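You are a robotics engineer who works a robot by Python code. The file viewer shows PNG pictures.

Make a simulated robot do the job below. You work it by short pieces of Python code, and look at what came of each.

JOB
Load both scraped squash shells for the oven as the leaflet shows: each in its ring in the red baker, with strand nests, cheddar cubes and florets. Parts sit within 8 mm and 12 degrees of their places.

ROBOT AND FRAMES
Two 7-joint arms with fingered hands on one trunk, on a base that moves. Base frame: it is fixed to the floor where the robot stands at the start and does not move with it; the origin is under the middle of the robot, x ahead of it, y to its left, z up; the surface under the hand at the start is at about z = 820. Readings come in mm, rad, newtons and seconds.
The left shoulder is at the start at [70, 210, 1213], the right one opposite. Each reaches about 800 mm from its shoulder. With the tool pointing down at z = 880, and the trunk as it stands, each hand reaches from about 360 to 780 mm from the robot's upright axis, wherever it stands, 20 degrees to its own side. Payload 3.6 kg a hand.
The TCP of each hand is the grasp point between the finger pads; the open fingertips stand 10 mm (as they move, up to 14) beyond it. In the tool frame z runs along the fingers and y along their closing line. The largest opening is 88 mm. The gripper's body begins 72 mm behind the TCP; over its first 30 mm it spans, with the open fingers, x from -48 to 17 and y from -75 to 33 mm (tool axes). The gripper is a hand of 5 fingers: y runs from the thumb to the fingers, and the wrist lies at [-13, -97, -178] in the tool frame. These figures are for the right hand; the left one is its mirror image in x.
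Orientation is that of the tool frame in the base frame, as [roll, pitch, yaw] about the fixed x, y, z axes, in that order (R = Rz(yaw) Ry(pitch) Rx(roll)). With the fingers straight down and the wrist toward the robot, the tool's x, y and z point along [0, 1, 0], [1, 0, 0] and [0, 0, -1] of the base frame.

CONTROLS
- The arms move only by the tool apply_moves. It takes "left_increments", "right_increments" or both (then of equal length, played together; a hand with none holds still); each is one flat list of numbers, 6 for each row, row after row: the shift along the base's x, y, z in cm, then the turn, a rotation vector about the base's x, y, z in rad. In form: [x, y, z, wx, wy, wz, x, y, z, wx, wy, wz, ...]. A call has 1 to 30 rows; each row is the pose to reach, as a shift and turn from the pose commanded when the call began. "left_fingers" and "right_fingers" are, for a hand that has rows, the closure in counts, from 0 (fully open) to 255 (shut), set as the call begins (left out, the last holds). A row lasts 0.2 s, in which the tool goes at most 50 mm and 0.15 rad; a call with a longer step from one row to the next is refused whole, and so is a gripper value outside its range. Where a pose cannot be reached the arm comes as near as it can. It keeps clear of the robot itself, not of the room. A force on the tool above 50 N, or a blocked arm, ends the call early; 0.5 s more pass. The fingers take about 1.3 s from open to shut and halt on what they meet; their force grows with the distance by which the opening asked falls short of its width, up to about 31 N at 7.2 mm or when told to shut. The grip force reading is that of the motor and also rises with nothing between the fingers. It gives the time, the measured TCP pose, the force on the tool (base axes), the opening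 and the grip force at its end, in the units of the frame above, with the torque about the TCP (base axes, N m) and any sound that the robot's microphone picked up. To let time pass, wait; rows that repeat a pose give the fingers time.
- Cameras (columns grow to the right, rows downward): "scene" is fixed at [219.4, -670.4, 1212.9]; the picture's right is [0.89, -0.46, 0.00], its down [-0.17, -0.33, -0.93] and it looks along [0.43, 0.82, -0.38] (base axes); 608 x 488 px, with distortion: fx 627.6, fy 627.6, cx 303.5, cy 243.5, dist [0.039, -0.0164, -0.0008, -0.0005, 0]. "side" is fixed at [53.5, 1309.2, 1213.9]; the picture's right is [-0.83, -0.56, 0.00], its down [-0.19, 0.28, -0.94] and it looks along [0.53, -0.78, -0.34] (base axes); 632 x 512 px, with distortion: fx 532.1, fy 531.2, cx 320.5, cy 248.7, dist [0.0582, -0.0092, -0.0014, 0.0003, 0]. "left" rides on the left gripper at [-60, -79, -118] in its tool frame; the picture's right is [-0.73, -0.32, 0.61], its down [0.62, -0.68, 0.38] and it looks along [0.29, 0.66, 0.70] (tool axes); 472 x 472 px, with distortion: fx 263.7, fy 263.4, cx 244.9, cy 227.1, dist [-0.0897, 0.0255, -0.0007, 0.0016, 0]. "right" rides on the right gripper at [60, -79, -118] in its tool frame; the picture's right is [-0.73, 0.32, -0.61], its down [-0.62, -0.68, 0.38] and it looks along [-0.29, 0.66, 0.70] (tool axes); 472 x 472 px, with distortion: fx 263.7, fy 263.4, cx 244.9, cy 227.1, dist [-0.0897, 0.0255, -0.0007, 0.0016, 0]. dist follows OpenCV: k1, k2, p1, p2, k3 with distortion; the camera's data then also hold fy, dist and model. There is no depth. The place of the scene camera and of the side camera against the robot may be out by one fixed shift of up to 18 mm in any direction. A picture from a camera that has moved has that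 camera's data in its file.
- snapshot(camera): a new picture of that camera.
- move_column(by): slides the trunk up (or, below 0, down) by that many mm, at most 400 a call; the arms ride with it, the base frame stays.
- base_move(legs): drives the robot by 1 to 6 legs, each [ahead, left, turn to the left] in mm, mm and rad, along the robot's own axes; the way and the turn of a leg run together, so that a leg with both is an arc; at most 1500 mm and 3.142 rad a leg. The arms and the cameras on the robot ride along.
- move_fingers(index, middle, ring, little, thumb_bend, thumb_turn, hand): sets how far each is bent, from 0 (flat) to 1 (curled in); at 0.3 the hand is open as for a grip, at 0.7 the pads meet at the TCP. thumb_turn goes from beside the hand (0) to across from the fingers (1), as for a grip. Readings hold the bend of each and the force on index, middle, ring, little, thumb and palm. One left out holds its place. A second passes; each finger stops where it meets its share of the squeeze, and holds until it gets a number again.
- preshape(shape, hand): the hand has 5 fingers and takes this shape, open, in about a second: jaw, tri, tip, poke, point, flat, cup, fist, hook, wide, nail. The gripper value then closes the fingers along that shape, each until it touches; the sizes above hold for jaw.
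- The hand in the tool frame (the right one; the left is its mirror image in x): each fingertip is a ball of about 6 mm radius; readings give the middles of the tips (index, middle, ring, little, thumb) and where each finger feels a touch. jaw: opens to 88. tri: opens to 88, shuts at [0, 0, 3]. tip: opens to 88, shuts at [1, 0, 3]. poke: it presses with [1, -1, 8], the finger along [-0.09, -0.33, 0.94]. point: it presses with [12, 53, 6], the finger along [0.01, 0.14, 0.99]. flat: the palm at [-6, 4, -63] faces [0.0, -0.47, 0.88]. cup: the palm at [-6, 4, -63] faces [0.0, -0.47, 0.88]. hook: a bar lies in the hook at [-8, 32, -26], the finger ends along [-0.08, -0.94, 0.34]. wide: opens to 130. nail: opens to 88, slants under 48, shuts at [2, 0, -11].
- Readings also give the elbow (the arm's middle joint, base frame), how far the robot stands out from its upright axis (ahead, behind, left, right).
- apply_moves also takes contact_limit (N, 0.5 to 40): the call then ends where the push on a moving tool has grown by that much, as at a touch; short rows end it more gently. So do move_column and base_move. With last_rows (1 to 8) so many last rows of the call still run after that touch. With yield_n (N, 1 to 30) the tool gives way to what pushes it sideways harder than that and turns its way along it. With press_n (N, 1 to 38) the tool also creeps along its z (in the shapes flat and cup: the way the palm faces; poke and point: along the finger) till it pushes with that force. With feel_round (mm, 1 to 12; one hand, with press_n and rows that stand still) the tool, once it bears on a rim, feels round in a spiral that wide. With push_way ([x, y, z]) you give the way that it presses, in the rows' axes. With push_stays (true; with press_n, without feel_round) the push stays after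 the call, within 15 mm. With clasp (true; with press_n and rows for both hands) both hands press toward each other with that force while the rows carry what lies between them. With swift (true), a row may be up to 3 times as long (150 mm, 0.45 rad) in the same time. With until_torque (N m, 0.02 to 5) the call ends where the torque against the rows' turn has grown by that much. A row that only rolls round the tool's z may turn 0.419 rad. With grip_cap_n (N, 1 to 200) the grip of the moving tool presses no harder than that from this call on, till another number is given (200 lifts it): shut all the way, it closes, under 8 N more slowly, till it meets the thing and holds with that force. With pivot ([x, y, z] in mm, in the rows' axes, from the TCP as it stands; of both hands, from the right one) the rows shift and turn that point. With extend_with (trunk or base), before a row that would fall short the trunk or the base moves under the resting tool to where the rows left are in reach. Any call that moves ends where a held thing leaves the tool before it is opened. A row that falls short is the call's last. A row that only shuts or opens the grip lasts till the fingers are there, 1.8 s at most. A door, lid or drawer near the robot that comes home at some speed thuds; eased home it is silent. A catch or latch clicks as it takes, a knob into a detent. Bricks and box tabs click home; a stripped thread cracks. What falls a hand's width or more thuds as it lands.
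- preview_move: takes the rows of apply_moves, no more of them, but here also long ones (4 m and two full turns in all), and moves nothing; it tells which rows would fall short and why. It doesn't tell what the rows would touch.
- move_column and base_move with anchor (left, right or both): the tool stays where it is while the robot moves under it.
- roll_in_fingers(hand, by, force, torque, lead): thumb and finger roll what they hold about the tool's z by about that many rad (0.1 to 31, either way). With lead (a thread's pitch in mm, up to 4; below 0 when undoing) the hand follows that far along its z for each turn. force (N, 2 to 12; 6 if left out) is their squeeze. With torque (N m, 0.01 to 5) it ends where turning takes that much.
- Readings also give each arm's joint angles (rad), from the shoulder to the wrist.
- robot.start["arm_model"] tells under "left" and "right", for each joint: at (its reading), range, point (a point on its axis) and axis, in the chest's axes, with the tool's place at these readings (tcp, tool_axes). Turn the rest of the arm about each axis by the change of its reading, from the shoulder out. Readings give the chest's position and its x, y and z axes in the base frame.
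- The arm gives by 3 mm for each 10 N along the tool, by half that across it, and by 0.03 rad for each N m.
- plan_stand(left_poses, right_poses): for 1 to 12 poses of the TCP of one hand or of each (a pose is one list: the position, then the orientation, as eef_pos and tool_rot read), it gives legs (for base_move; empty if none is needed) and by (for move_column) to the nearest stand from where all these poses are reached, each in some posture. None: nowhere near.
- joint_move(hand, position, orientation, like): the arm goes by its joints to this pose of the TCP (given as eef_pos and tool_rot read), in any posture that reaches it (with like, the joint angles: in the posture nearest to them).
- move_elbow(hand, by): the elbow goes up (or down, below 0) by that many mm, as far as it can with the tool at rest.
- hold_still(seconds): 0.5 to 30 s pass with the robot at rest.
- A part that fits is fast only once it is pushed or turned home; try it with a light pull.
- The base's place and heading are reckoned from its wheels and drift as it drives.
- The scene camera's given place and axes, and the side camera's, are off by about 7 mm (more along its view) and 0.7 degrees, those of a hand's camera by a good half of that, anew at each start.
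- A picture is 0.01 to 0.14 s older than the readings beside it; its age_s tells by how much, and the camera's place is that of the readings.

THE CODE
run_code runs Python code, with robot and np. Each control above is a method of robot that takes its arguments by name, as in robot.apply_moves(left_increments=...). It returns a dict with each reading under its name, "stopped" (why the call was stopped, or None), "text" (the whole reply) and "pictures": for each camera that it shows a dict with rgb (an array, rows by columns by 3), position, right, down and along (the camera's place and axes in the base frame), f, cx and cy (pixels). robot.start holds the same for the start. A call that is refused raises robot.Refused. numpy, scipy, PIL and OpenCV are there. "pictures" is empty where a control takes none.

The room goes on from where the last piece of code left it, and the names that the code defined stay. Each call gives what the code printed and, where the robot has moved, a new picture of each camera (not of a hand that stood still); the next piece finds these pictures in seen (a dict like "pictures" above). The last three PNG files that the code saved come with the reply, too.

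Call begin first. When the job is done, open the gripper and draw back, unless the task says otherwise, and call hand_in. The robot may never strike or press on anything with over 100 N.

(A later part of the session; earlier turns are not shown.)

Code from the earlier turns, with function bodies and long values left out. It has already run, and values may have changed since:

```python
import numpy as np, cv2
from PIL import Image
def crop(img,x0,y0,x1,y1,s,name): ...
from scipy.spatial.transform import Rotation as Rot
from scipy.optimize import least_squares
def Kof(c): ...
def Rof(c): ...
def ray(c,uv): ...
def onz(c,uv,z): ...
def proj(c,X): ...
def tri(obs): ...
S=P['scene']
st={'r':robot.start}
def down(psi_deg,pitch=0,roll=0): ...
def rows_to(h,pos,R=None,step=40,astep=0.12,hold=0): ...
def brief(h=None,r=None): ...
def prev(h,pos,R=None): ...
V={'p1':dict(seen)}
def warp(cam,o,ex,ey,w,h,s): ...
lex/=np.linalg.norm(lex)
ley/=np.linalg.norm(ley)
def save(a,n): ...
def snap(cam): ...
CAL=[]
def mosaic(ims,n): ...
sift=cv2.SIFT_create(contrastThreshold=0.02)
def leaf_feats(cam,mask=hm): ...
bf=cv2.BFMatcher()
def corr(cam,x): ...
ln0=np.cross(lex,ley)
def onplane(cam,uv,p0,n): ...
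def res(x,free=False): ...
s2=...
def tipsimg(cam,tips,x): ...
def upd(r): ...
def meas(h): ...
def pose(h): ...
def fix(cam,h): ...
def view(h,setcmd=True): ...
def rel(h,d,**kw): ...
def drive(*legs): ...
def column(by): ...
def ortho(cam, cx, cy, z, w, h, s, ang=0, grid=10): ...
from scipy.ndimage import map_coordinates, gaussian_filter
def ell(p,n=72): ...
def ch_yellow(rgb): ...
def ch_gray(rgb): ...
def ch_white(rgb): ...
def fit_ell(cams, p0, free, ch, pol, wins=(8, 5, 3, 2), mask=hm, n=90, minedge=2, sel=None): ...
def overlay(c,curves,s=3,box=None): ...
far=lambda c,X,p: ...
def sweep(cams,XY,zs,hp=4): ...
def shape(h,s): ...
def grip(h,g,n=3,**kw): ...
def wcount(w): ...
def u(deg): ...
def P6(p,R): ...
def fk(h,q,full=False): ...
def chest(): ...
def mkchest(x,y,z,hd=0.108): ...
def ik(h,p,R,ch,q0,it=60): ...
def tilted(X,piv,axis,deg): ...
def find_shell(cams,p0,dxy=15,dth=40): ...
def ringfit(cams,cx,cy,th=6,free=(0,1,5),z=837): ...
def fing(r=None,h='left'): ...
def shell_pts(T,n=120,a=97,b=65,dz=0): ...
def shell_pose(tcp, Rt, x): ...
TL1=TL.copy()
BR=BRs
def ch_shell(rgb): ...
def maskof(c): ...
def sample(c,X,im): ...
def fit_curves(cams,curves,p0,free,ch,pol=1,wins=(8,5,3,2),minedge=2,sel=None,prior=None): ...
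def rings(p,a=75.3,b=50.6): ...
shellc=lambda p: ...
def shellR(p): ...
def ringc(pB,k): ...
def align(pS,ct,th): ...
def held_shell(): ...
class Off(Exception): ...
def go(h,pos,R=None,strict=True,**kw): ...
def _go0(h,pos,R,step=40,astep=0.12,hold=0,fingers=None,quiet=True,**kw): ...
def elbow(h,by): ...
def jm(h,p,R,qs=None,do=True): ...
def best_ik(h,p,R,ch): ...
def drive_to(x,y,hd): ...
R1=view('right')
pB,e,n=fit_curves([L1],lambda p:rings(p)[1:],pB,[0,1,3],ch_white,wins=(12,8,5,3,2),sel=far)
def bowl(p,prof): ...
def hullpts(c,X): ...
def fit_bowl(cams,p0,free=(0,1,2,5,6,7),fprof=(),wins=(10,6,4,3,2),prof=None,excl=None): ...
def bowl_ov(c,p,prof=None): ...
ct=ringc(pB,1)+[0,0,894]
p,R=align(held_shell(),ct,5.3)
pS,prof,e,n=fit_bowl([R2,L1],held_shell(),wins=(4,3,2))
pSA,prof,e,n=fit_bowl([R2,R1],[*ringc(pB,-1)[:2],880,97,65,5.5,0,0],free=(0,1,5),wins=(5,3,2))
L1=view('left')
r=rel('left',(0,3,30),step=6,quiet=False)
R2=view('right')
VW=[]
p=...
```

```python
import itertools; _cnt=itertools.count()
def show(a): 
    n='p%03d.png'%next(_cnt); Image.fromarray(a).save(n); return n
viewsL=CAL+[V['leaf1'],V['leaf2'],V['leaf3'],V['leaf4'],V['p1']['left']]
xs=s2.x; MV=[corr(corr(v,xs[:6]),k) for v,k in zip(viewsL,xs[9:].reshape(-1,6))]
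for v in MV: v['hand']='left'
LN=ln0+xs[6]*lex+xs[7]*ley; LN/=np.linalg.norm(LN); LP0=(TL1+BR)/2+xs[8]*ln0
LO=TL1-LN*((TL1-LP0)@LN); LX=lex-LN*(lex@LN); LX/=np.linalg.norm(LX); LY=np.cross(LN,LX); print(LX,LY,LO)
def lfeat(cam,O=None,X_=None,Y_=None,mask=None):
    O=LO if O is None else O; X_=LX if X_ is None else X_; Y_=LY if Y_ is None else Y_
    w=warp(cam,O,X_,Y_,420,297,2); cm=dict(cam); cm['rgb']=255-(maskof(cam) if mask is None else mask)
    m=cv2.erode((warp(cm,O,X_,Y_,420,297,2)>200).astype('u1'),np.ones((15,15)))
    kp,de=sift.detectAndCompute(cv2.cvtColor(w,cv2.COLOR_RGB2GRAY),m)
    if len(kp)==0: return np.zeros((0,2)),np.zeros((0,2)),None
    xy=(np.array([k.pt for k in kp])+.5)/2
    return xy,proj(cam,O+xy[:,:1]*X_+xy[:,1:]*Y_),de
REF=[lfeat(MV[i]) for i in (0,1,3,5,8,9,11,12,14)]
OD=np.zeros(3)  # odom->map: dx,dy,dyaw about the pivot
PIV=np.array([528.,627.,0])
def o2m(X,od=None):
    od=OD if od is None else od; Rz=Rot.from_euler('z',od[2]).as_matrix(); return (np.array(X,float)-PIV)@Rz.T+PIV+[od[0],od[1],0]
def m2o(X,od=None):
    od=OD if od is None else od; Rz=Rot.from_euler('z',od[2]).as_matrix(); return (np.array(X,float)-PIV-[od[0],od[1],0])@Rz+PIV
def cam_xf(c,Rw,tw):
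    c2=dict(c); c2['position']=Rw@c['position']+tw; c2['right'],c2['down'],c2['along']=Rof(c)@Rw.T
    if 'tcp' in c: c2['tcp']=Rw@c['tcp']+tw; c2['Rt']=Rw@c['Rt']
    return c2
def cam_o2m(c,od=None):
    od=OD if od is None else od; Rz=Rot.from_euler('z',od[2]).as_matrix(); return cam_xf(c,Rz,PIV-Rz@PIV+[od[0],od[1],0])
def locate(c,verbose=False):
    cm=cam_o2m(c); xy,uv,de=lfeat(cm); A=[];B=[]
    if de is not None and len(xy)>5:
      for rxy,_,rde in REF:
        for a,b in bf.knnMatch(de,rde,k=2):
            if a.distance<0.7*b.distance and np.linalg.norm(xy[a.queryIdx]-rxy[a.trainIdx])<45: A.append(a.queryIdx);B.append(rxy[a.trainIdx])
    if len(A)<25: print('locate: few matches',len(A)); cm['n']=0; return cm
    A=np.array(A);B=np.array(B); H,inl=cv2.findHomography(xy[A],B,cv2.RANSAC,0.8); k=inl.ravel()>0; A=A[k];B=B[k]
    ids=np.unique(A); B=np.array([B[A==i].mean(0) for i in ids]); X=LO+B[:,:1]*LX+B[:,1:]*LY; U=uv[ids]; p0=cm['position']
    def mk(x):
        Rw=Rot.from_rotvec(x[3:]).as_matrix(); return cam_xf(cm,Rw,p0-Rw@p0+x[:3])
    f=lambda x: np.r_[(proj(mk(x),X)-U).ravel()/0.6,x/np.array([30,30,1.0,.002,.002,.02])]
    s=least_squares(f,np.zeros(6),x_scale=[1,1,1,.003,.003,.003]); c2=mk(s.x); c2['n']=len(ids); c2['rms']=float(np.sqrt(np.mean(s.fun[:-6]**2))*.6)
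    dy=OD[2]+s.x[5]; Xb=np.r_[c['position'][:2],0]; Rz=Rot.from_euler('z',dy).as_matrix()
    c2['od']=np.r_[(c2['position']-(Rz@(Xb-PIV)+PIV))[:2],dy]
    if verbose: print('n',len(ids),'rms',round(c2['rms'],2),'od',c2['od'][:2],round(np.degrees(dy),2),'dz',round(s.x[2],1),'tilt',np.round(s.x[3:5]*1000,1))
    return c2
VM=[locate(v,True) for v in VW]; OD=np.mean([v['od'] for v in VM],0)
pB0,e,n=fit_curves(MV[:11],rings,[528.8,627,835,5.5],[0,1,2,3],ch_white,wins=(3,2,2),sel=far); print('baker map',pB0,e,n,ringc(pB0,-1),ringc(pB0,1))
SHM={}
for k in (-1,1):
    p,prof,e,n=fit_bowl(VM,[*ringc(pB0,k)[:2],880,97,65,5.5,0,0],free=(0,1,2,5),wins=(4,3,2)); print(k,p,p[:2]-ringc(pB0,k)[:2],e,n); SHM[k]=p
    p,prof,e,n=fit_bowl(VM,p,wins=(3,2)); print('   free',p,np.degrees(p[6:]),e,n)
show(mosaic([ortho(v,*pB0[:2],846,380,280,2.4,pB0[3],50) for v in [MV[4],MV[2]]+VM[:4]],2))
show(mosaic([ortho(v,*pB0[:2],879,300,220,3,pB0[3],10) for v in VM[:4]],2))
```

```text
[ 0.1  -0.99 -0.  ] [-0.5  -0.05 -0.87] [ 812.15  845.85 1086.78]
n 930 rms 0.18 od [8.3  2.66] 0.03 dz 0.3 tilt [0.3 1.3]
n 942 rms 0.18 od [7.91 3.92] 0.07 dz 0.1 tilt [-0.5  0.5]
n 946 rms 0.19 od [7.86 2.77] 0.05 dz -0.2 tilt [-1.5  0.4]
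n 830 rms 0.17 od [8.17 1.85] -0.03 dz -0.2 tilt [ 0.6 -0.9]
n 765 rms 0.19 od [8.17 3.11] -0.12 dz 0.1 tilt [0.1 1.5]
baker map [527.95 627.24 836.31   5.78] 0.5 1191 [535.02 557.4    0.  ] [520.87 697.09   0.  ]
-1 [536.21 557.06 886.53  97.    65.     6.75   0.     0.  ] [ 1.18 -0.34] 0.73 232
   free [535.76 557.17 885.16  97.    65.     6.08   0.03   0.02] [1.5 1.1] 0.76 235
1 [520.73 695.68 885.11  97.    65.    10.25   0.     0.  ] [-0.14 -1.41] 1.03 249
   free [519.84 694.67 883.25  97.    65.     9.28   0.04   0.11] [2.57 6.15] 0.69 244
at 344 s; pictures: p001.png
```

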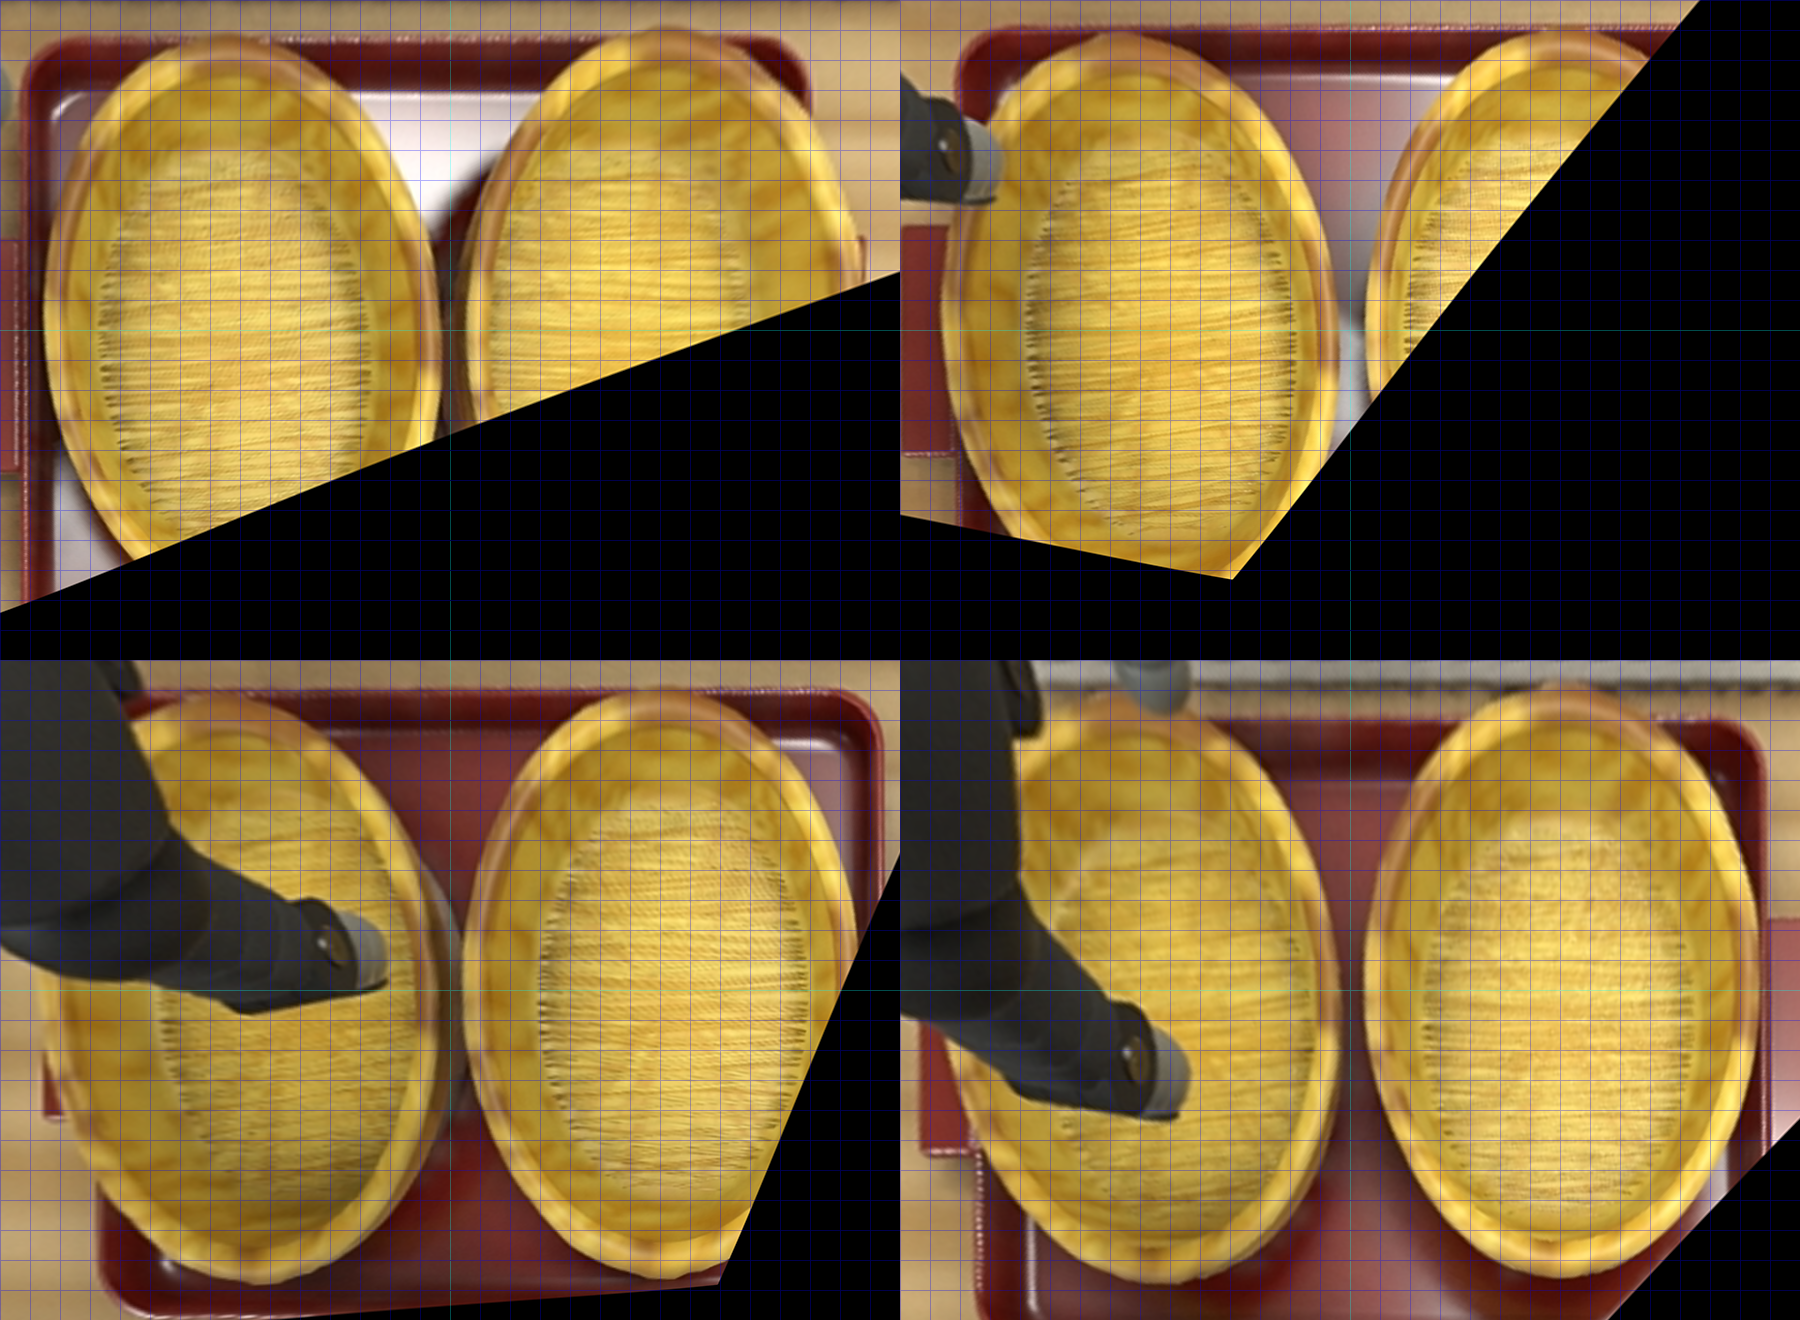

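```python
from scipy.optimize import minimize
def floor_plane(cams,c0,th,z0=855,extra=None):
    g=np.array([(a,b) for a in np.arange(-62,62,.7) for b in np.arange(-40,40,1.5) if (a/62)**2+(b/40)**2<1])
    if extra is not None: g=g[extra(g)]
    XY=np.array(c0[:2])+g[:,:1]*u(th)[:2]+g[:,1:]*u(th+90)[:2]
    out=None
    for sg in (1.6,0.9):
        ims=[gaussian_filter(ch_gray(c['rgb']),sg)-gaussian_filter(ch_gray(c['rgb']),sg*4) for c in cams]
        def sc(x):
            X=np.c_[XY,x[0]+g@np.radians(x[1:3])]; sv=[sample(c,X,im) for c,im in zip(cams,ims)]; t=0;w=0
            for i in range(len(cams)):
                for j in range(i+1,len(cams)):
                    ok=sv[i][1]&sv[j][1]
                    if ok.sum()>500: t+=ok.sum()*np.corrcoef(sv[i][0][ok],sv[j][0][ok])[0,1]; w+=ok.sum()
            return -t/w
        if out is None: out=min([np.array([z,0,t]) for z in np.arange(z0-6,z0+7,1.5) for t in (-4,0,4)],key=sc)
        s=minimize(sc,out,method='Nelder-Mead',options=dict(initial_simplex=out+np.vstack([np.zeros(3),np.eye(3)]),xatol=.05,fatol=1e-4)); out=s.x
    return out,round(-s.fun,2)
for k in (-1,1): print(k,floor_plane(VM,SHM[k],5.8))
show(cv2.resize(seen['side']['rgb'][220:360,210:430],None,fx=6,fy=6,interpolation=cv2.INTER_CUBIC))
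```

```text
-1 (array([853.3 ,  -0.22,  -0.15]), np.float64(0.85))
1 (array([853.26,   0.49,   0.24]), np.float64(0.74))
at 344 s; pictures: p002.png
```

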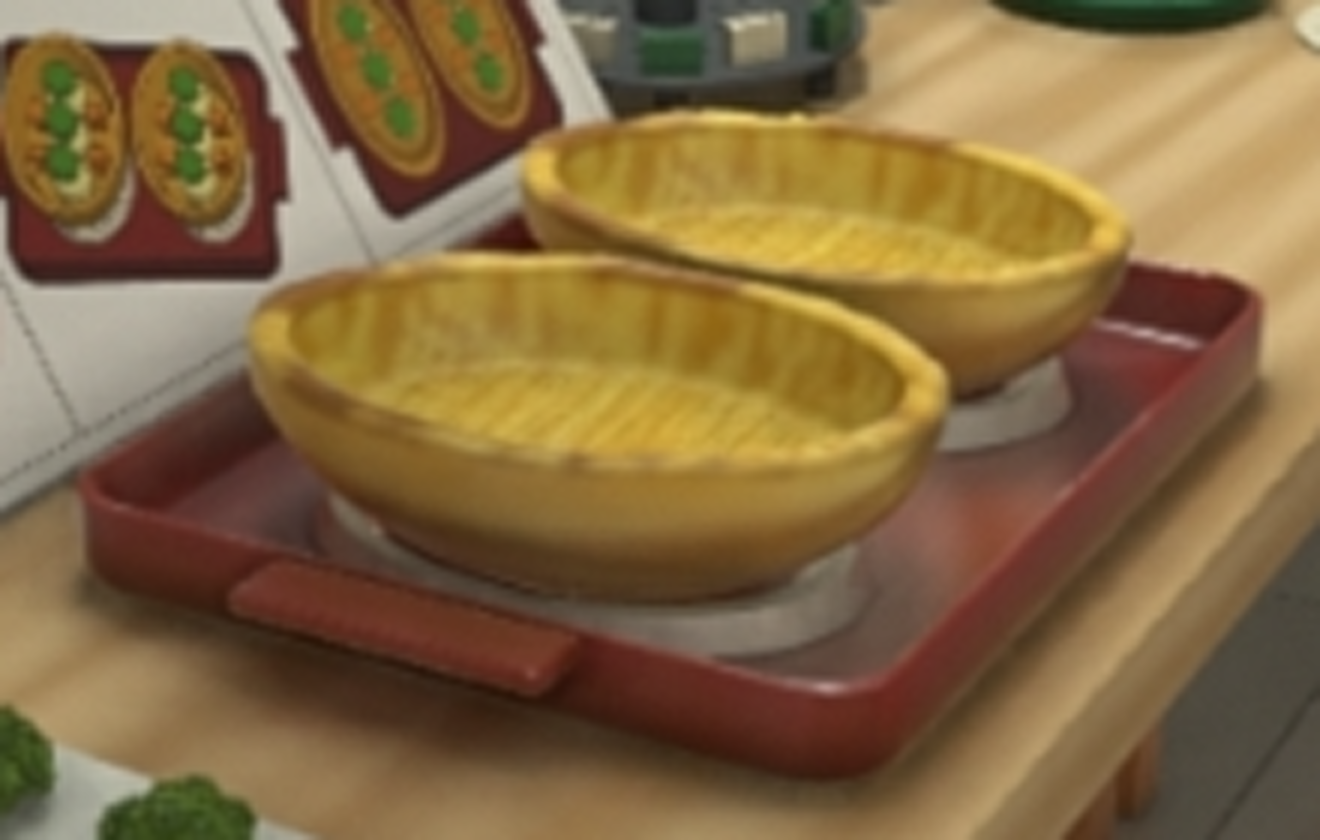

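View /workdir/runs/start0/p000.png

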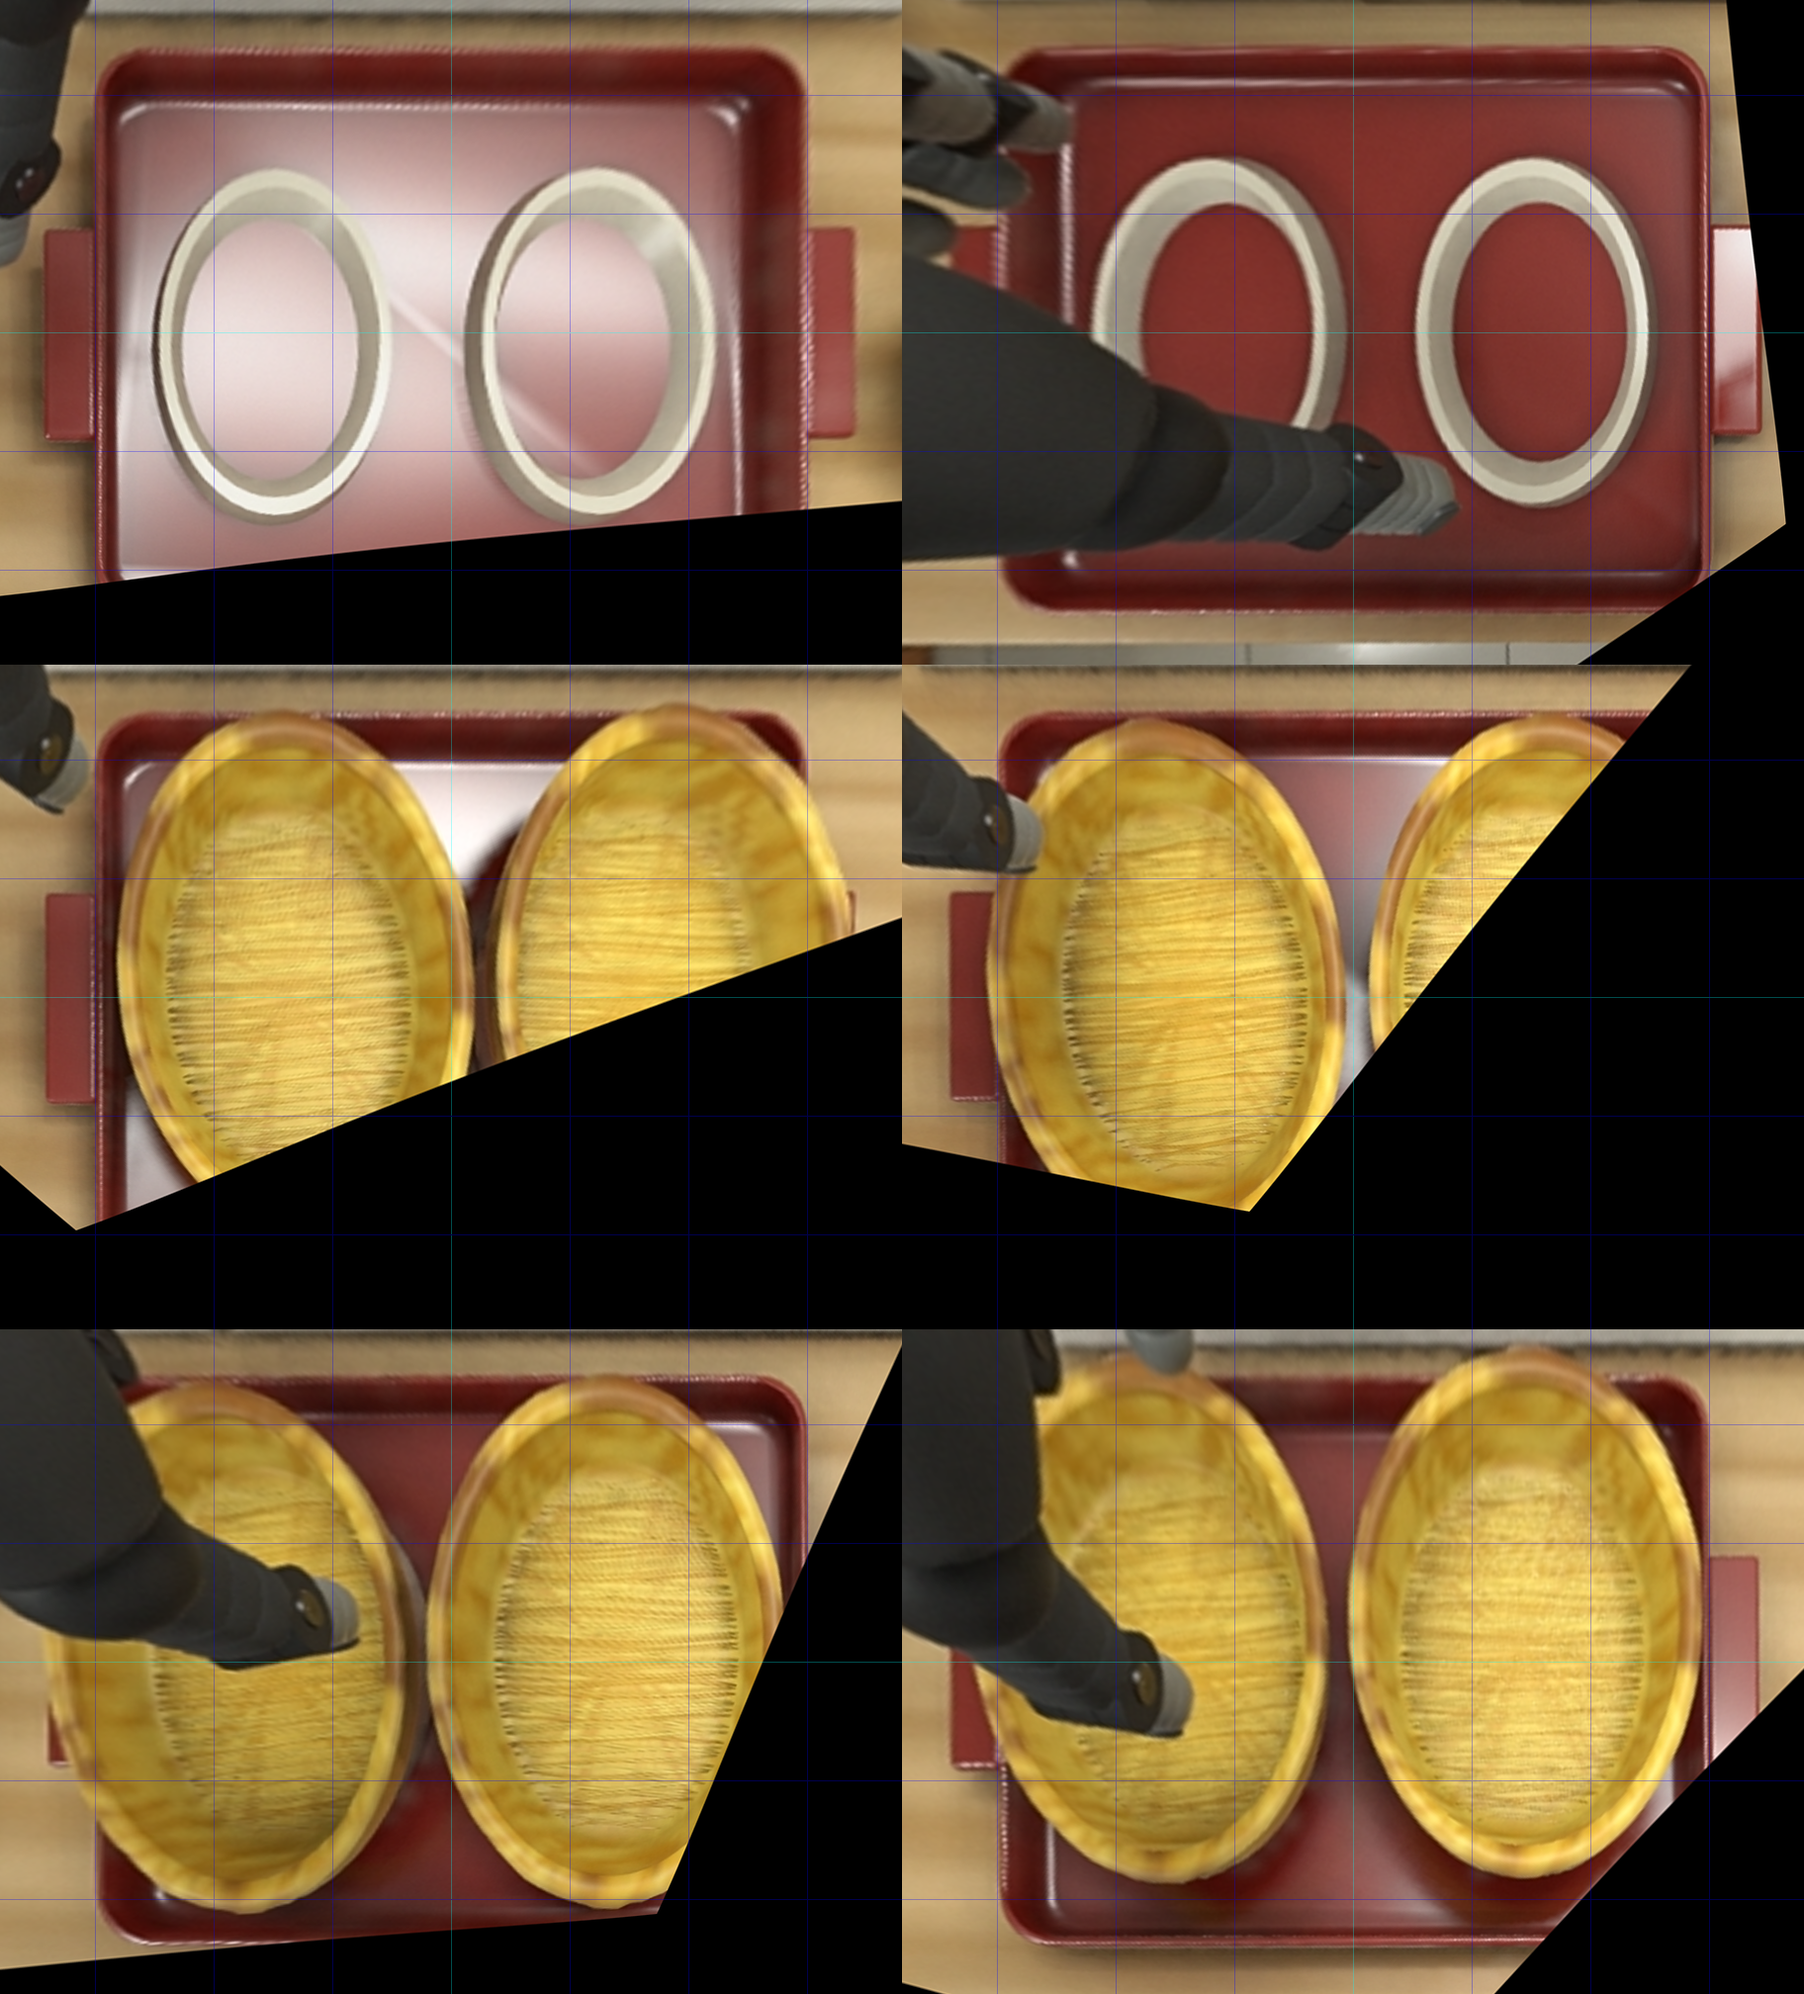

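```python
from scipy import ndimage as ndi
for vi in (12,11):
    w=warp(MV[vi],LO+LX*250+LY*170,LX,LY,160,120,8); f=w.astype(float)
    gm=(f[...,1]>f[...,0]*1.25)&(f[...,1]>70); om=(f[...,0]>120)&(f[...,1]<f[...,0]*0.6)&(f[...,1]>f[...,0]*.42)&(f[...,2]<f[...,0]*.35)
    res_={}
    for nm,m,amin in (('g',gm,3000),('o',om,900)):
        m=ndi.binary_opening(m,iterations=4); lab,n=ndi.label(m)
        res_[nm]=np.array([[*ndi.center_of_mass(lab==i)[::-1],np.sqrt((lab==i).sum())] for i in range(1,n+1) if (lab==i).sum()>amin])
    g=res_['g']; o=res_['o']; mid=g[:,:2].mean(0); k=140.4/(g[g[:,0]>mid[0],0].mean()-g[g[:,0]<mid[0],0].mean())
    print(k*8); print(np.c_[(g[:,:2]-mid)*k,g[:,2]*k]); print(np.c_[(o[:,:2]-mid)*k,o[:,2]*k])
    if vi==12: show(w)
```

```text
2.479457801734452
[[ 70.14 -44.84  28.2 ]
 [-70.15 -44.02  27.07]
 [-70.25   0.2   27.65]
 [ 70.18  -0.29  28.03]
 [ 70.28  44.32  28.05]
 [-70.2   44.64  27.84]]
[[  39.73  -23.32   11.61]
 [  99.94  -23.43   12.12]
 [ -40.22  -22.58   12.32]
 [-100.84  -22.39   12.71]
 [ -40.06   21.8    12.26]
 [ 100.36   22.     12.83]
 [-100.93   22.33   12.36]
 [  39.57   21.95   10.76]]
2.479046507215564
[[ 70.03 -44.67  27.94]
 [-70.29 -44.29  27.71]
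 [-70.24   0.27  27.7 ]
 [ 70.23  -0.22  27.88]
 [ 70.34  44.23  27.76]
 [-70.07  44.68  27.63]]
[[ 100.74  -22.38   12.84]
 [  39.6   -21.8    13.23]
 [ -39.71  -21.78   13.67]
 [-100.9   -21.94   14.23]
 [ 100.22   21.52   13.41]
 [ -39.77   21.71   12.89]
 [  39.63   22.3    13.97]
 [-100.55   22.25   12.68]]
at 344 s; pictures: p003.png
```

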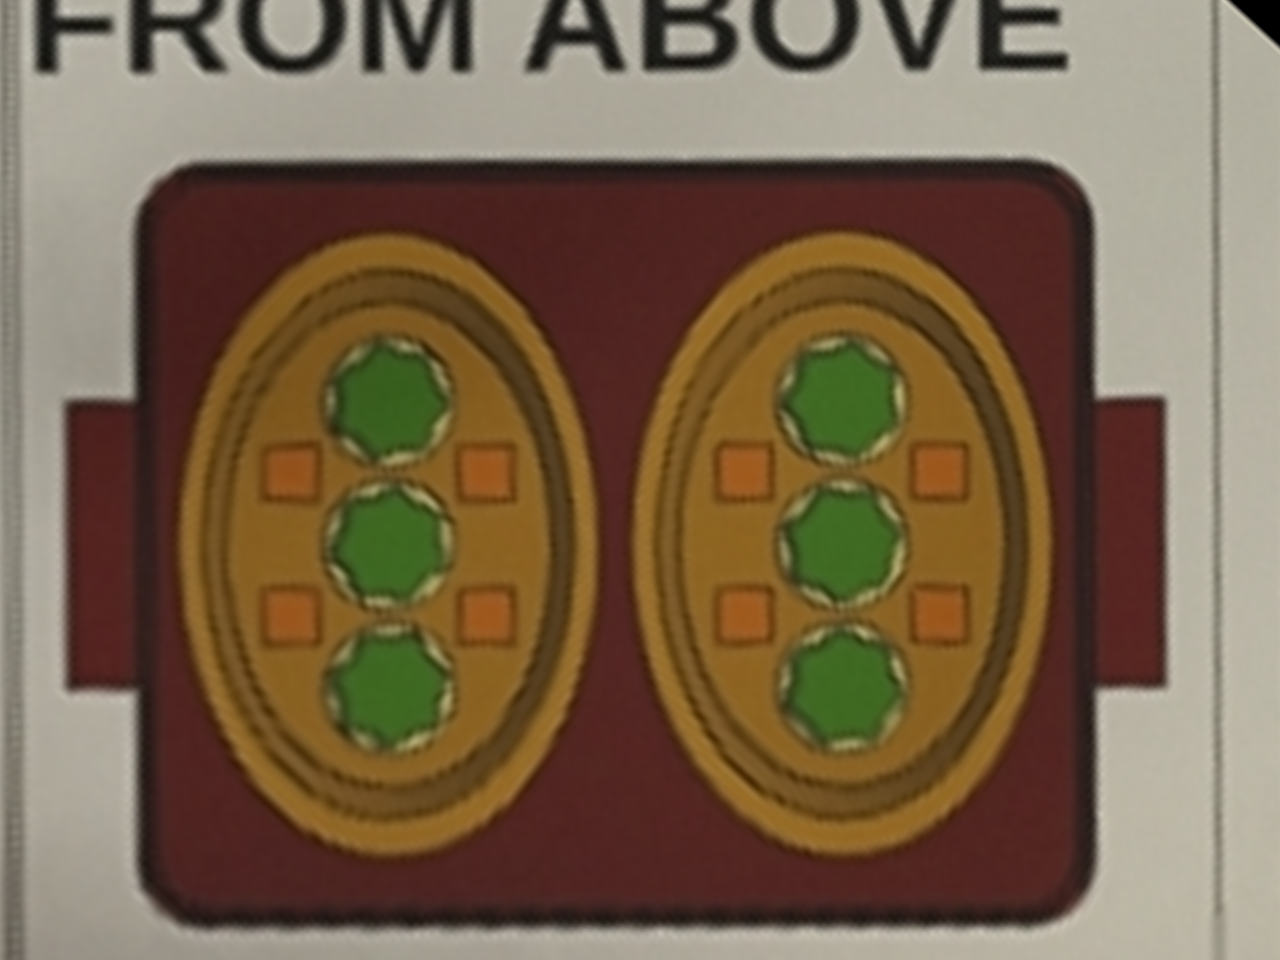

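```python
go('left',(540,640,1080),down(6))
print(prev('right',(540,400,1080),down(65,-25))[:200])
go('right',(540,400,1080),down(65,-25))
ims=[]
for shp,w in (('tip',50),('tip',40),('tip',24),('tri',50)):
    if st['r']['left_shape']!=shp: shape('left',shp)
    r=grip('left',wcount(w),n=4); print(shp,r['left_gripper_width'],r['left_fingertips'])
    Rv=view('right'); Lv=view('left'); tcp,Rt=Lv['tcp'],Lv['Rt']
    im=warp(Rv,tcp-Rt[:,1]*80-Rt[:,2]*100,Rt[:,1],Rt[:,2],160,120,5).copy()
    for k in range(0,161,10): cv2.line(im,(k*5,0),(k*5,600),(0,255,255) if k==80 else (0,0,255),1)
    for k in range(0,121,10): cv2.line(im,(0,k*5),(800,k*5),(0,255,255) if k==100 else (0,0,255),1)
    ims.append(im)
show(mosaic(ims,2))
```

```text
every row is in reach
right fingertips at the last pose, as now bent (base frame): [[553.0, 443.0, 1100.0], [567.0, 439.0, 1100.0], [579.0, 432.0, 1102.0], [587.0, 418.0, 1116.0], [520.0, 360.0, 1059.
tip 50.7 [[0.0, 31.8, 4.3], [6.8, -3.4, -40.2], [20.7, -5.7, -46.3], [31.9, -6.9, -52.1], [-0.3, -31.8, 1.3]]
tip 40.6 [[0.4, 27.0, 3.5], [6.8, -3.9, -38.4], [20.7, -5.7, -46.3], [31.9, -6.9, -52.1], [-0.5, -27.7, 1.8]]
tip 25.0 [[-0.7, 17.8, 4.3], [6.3, -3.1, -39.1], [20.8, -6.1, -46.7], [31.9, -6.9, -52.1], [0.4, -19.6, 2.0]]
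tri 50.2 [[-7.1, 31.0, 2.7], [7.2, 32.5, 2.9], [20.8, -6.1, -46.7], [31.9, -6.9, -52.1], [0.3, -31.1, 1.8]]
at 354 s; pictures: scene, right, left, side, p004.png
```

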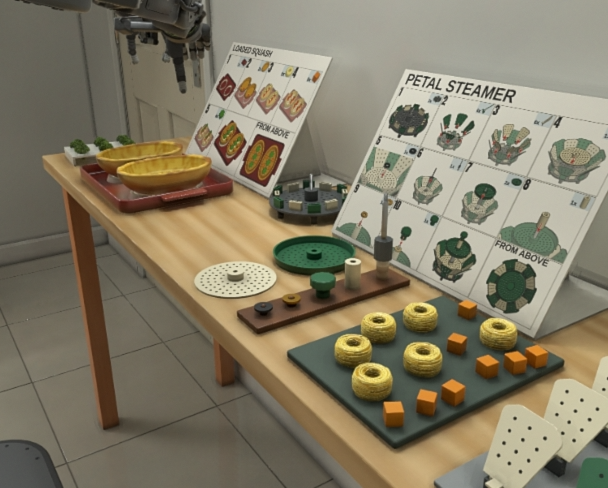

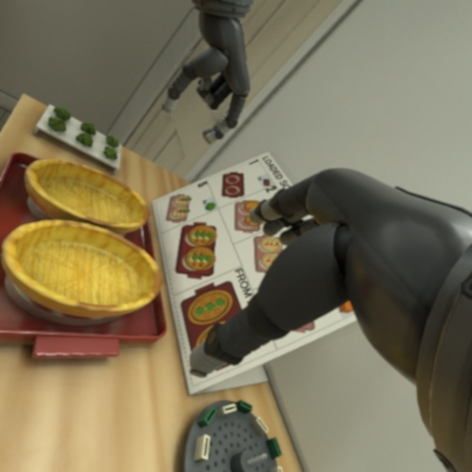

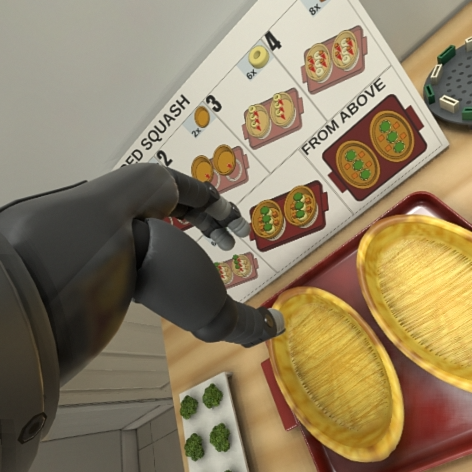

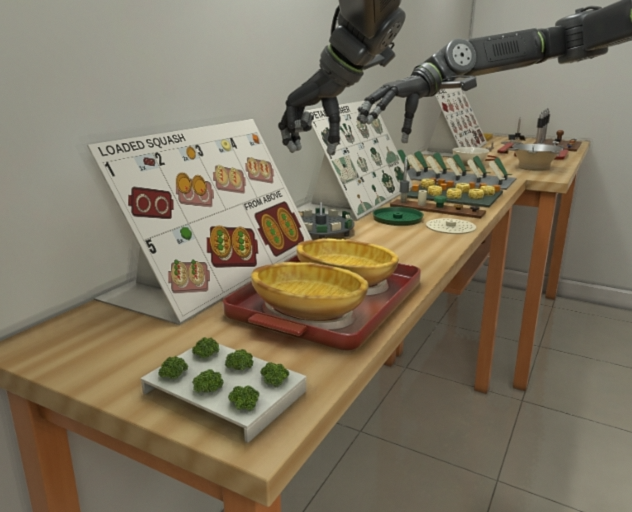

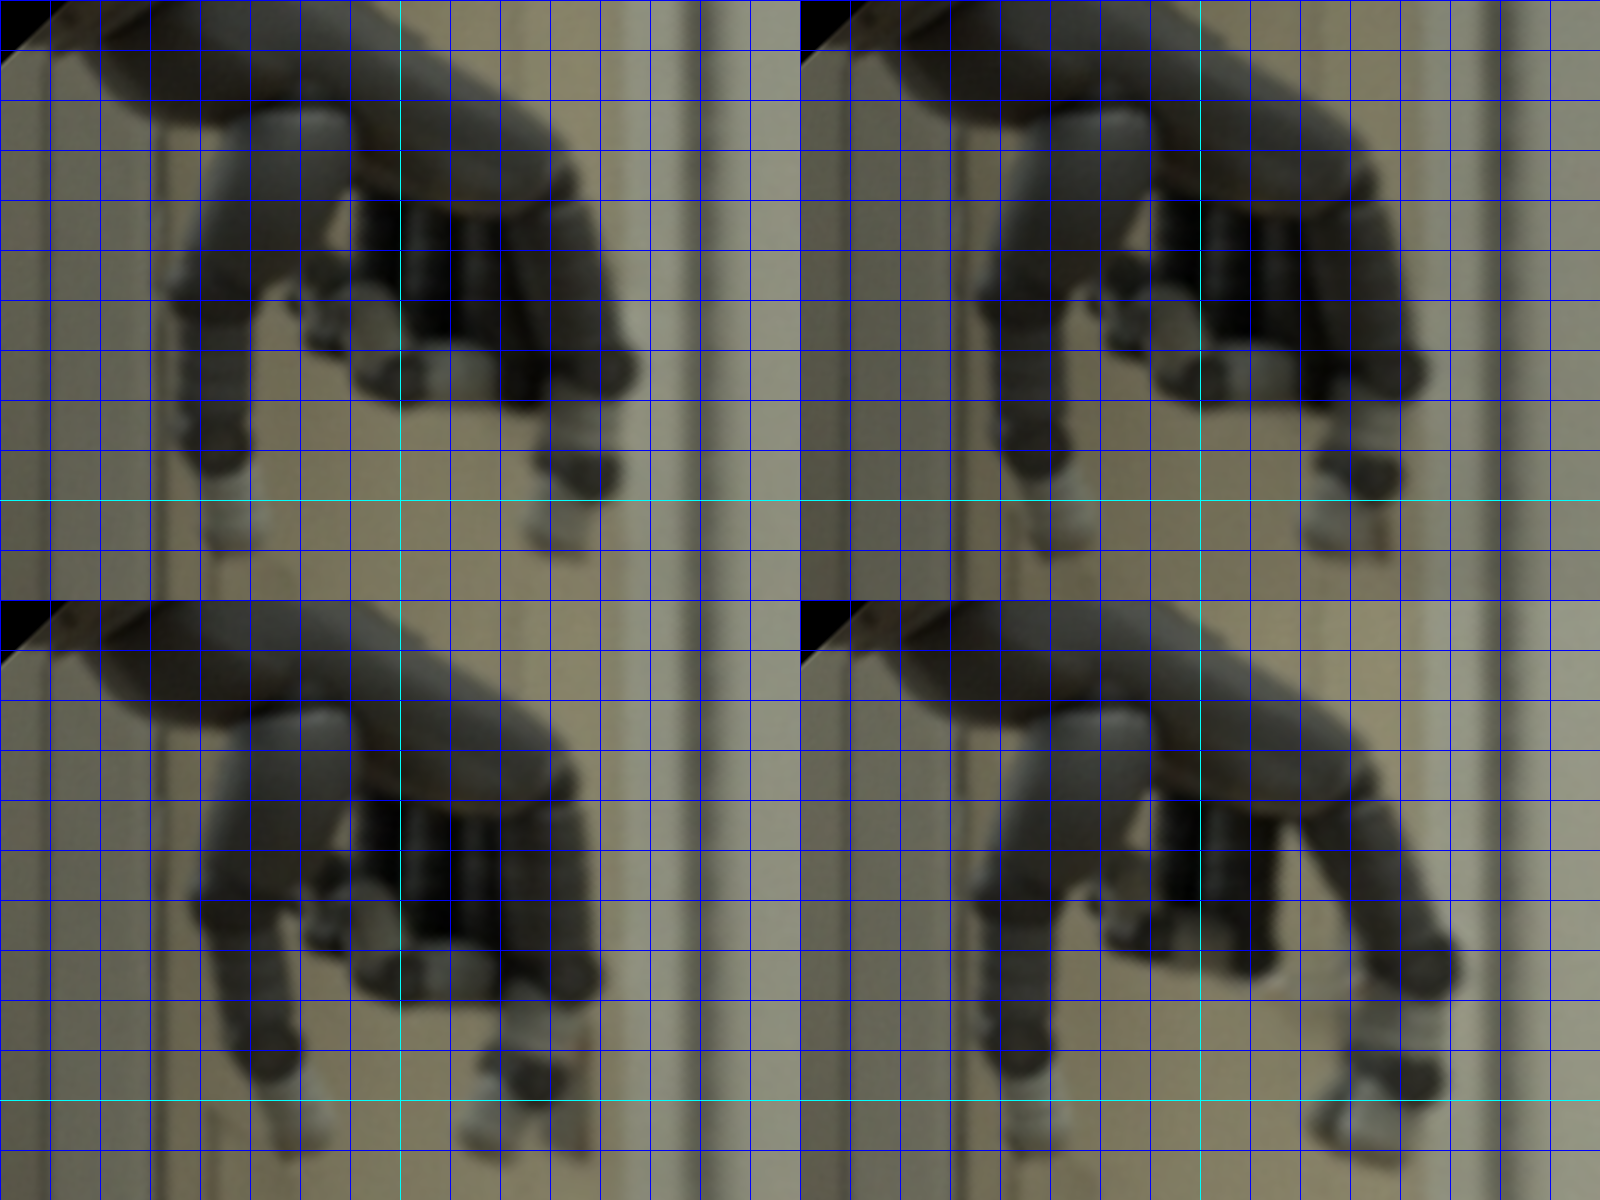

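```python
print('scene cam in earlier left view',proj(L1,S['position']))
show(overlay(L1,[S['position']+ell([0,0,0,30,30,0])],2))
qL=[1.0,0.8,-1.2,1.6,1.2,-1.0,0.2]
for bx,by,hd in [(140,-200,-.15),(120,-150,-.3),(150,-280,0)]:
  for z in (1290,1230):
    print(bx,by,hd,z,[round(ik('left',p,down(ps),mkchest(bx,by,z,hd),qL)[1],2) for p in [(535,-216,840),(535,-216,960),(720,-200,840),(722,-258,840),(728,-139,840),(522,-271,840)] for ps in (6,-40)])
for bx,by,hd in [(10,470,.1),(40,560,.1),(30,700,-.3),(30,800,-.55)]:
  for z in (1290,1230):
    print(bx,by,hd,z,[round(ik('left',p,down(ps),mkchest(bx,by,z,hd),qL)[1],2) for p in [(580,562,867),(490,552,867),(565,702,867),(476,692,867),(476,692,960)] for ps in (6,-84)])
```

```text
scene cam in earlier left view [193.61  93.83]
140 -200 -0.15 1290 [np.float64(0.16), np.float64(0.41), np.float64(0.11), np.float64(0.25), np.float64(0.26), np.float64(0.7), np.float64(0.26), np.float64(0.68), np.float64(0.31), np.float64(0.75), np.float64(0.13), np.float64(0.32)]
140 -200 -0.15 1230 [np.float64(0.05), np.float64(0.31), np.float64(0.18), np.float64(0.15), np.float64(0.25), np.float64(0.61), np.float64(0.25), np.float64(0.59), np.float64(0.27), np.float64(0.65), np.float64(0.06), np.float64(0.24)]
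120 -150 -0.3 1290 [np.float64(0.13), np.float64(0.36), np.float64(0.13), np.float64(0.25), np.float64(0.25), np.float64(0.7), np.float64(0.26), np.float64(0.68), np.float64(0.29), np.float64(0.75), np.float64(0.09), np.float64(0.29)]
120 -150 -0.3 1230 [np.float64(0.07), np.float64(0.27), np.float64(0.19), np.float64(0.2), np.float64(0.24), np.float64(0.6), np.float64(0.25), np.float64(0.58), np.float64(0.25), np.float64(0.65), np.float64(0.09), np.float64(0.22)]
150 -280 0 1290 [np.float64(0.18), np.float64(0.52), np.float64(0.09), np.float64(0.22), np.float64(0.33), np.float64(0.73), np.float64(0.3), np.float64(0.71), np.float64(0.41), np.float64(0.76), np.float64(0.18), np.float64(0.42)]
150 -280 0 1230 [np.float64(0.0), np.float64(0.35), np.float64(0.12), np.float64(0.12), np.float64(0.29), np.float64(0.64), np.float64(0.28), np.float64(0.62), np.float64(0.34), np.float64(0.68), np.float64(0.04), np.float64(0.32)]
10 470 0.1 1290 [np.float64(0.34), np.float64(0.41), np.float64(0.17), np.float64(0.56), np.float64(0.47), np.float64(0.31), np.float64(0.34), np.float64(0.48), np.float64(0.26), np.float64(0.43)]
10 470 0.1 1230 [np.float64(0.32), np.float64(0.41), np.float64(0.2), np.float64(0.53), np.float64(0.41), np.float64(0.31), np.float64(0.28), np.float64(0.45), np.float64(0.25), np.float64(0.39)]
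40 560 0.1 1290 [np.float64(0.24), np.float64(0.51), np.float64(0.12), np.float64(0.6), np.float64(0.31), np.float64(0.47), np.float64(0.12), np.float64(0.58), np.float64(0.16), np.float64(0.53)]
40 560 0.1 1230 [np.float64(0.26), np.float64(0.5), np.float64(0.17), np.float64(0.58), np.float64(0.28), np.float64(0.45), np.float64(0.13), np.float64(0.55), np.float64(0.2), np.float64(0.49)]
30 700 -0.3 1290 [np.float64(0.19), np.float64(0.64), np.float64(0.11), np.float64(0.66), np.float64(0.14), np.float64(0.65), np.float64(0.0), np.float64(0.68), np.float64(0.1), np.float64(0.47)]
30 700 -0.3 1230 [np.float64(0.2), np.float64(0.6), np.float64(0.15), np.float64(0.61), np.float64(0.15), np.float64(0.6), np.float64(0.07), np.float64(0.54), np.float64(0.16), np.float64(0.39)]
code19:22: RuntimeWarning: divide by zero encountered in scalar divide
  dq=Jp@e+(np.eye(7)-Jp@J)@g; q=q+dq*min(1,0.3/np.abs(dq).max())
30 800 -0.55 1290 [np.float64(0.18), np.float64(0.69), np.float64(0.12), np.float64(0.67), np.float64(0.11), np.float64(0.74), np.float64(0.04), np.float64(0.63), np.float64(0.11), np.float64(0.42)]
30 800 -0.55 1230 [np.float64(0.19), np.float64(0.63), np.float64(0.15), np.float64(0.6), np.float64(0.12), np.float64(0.67), np.float64(0.09), np.float64(0.49), np.float64(0.11), np.float64(0.34)]
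at 354 s; pictures: p005.png
```

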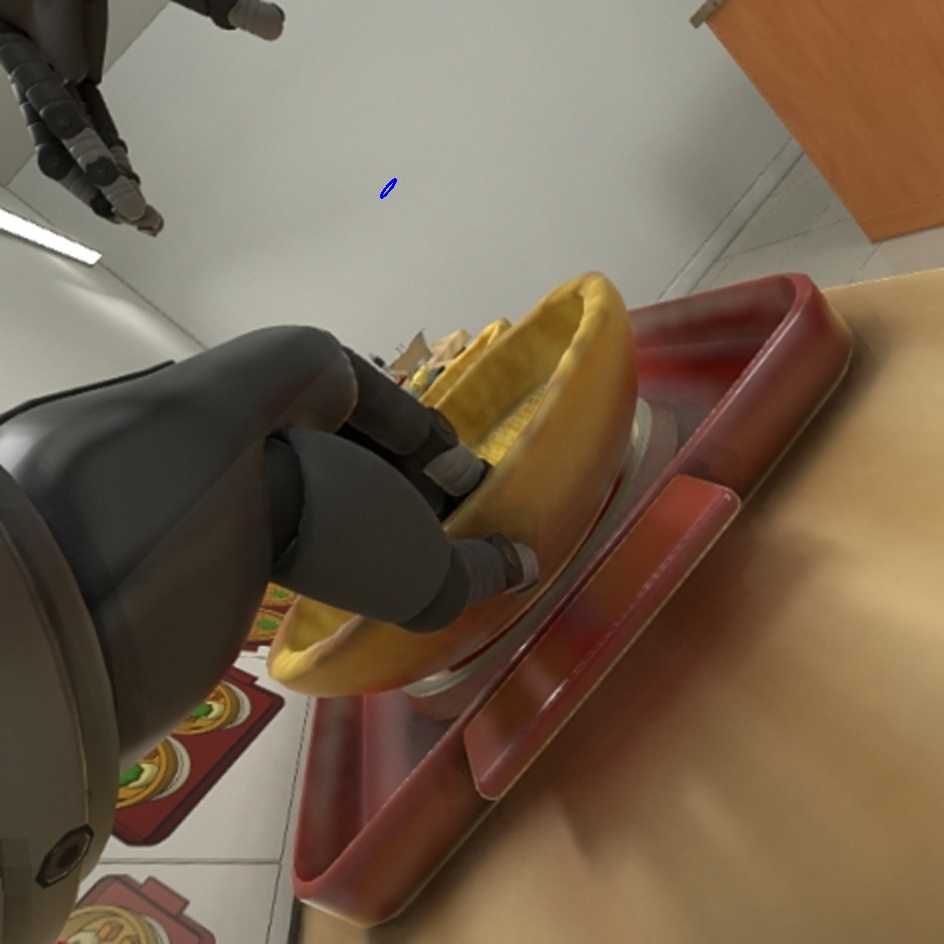

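```python
go('right',(470,210,1190),down(6))
shape('left','tip'); grip('left',wcount(52))
go('left',(520,700,1040),down(-20)); elbow('left',-120)
drive_to(90,-270,0.1); brief()
BV=[]
for p,o in [((580,-110,990),(-10,0)),((660,-140,980),(5,0)),((620,-60,970),(-45,0)),((540,-150,980),(10,0))]:
    go('left',p,down(*o)); BV.append(view('left'))
print(st['r']['left_elbow'],np.round(st['r']['left_joint angles'],2))
show(mosaic([ortho(v,630,-200,848,260,300,3,6,50) for v in BV],2))
```

```text
elbow [210.4, 938.0, 1216.0] [ 1.15  0.97 -1.28  1.94  1.01 -1.03  0.55] None
base [93.2, -297.5, 0.111] None
left pos [602.0, -63.8, 1039.5] rot [-3.138, 0.001, 1.216] F [0.1, -0.3, 0.1] w 54.4 gf 0.1 ff [0.0, 0.0, 0.0, 0.0, 0.0, 0.0] q [ 1.15  0.97 -1.28  1.94  1.01 -1.03  0.55]
right pos [548.5, -553.5, 1193.0] rot [3.14, 0.001, 1.67] F [-0.1, -0.3, 0.6] w 87.6 gf 0.1 ff [0.0, 0.0, 0.0, 0.0, 0.1, 0.0] q [ 1.67  1.49 -1.36  2.34  1.3  -1.37  0.88]
[364.3, 118.0, 1225.2] [ 1.36  0.7  -1.79  2.15  0.57 -1.42  1.7 ]
at 373 s; pictures: scene, right, left, side, p006.png
```

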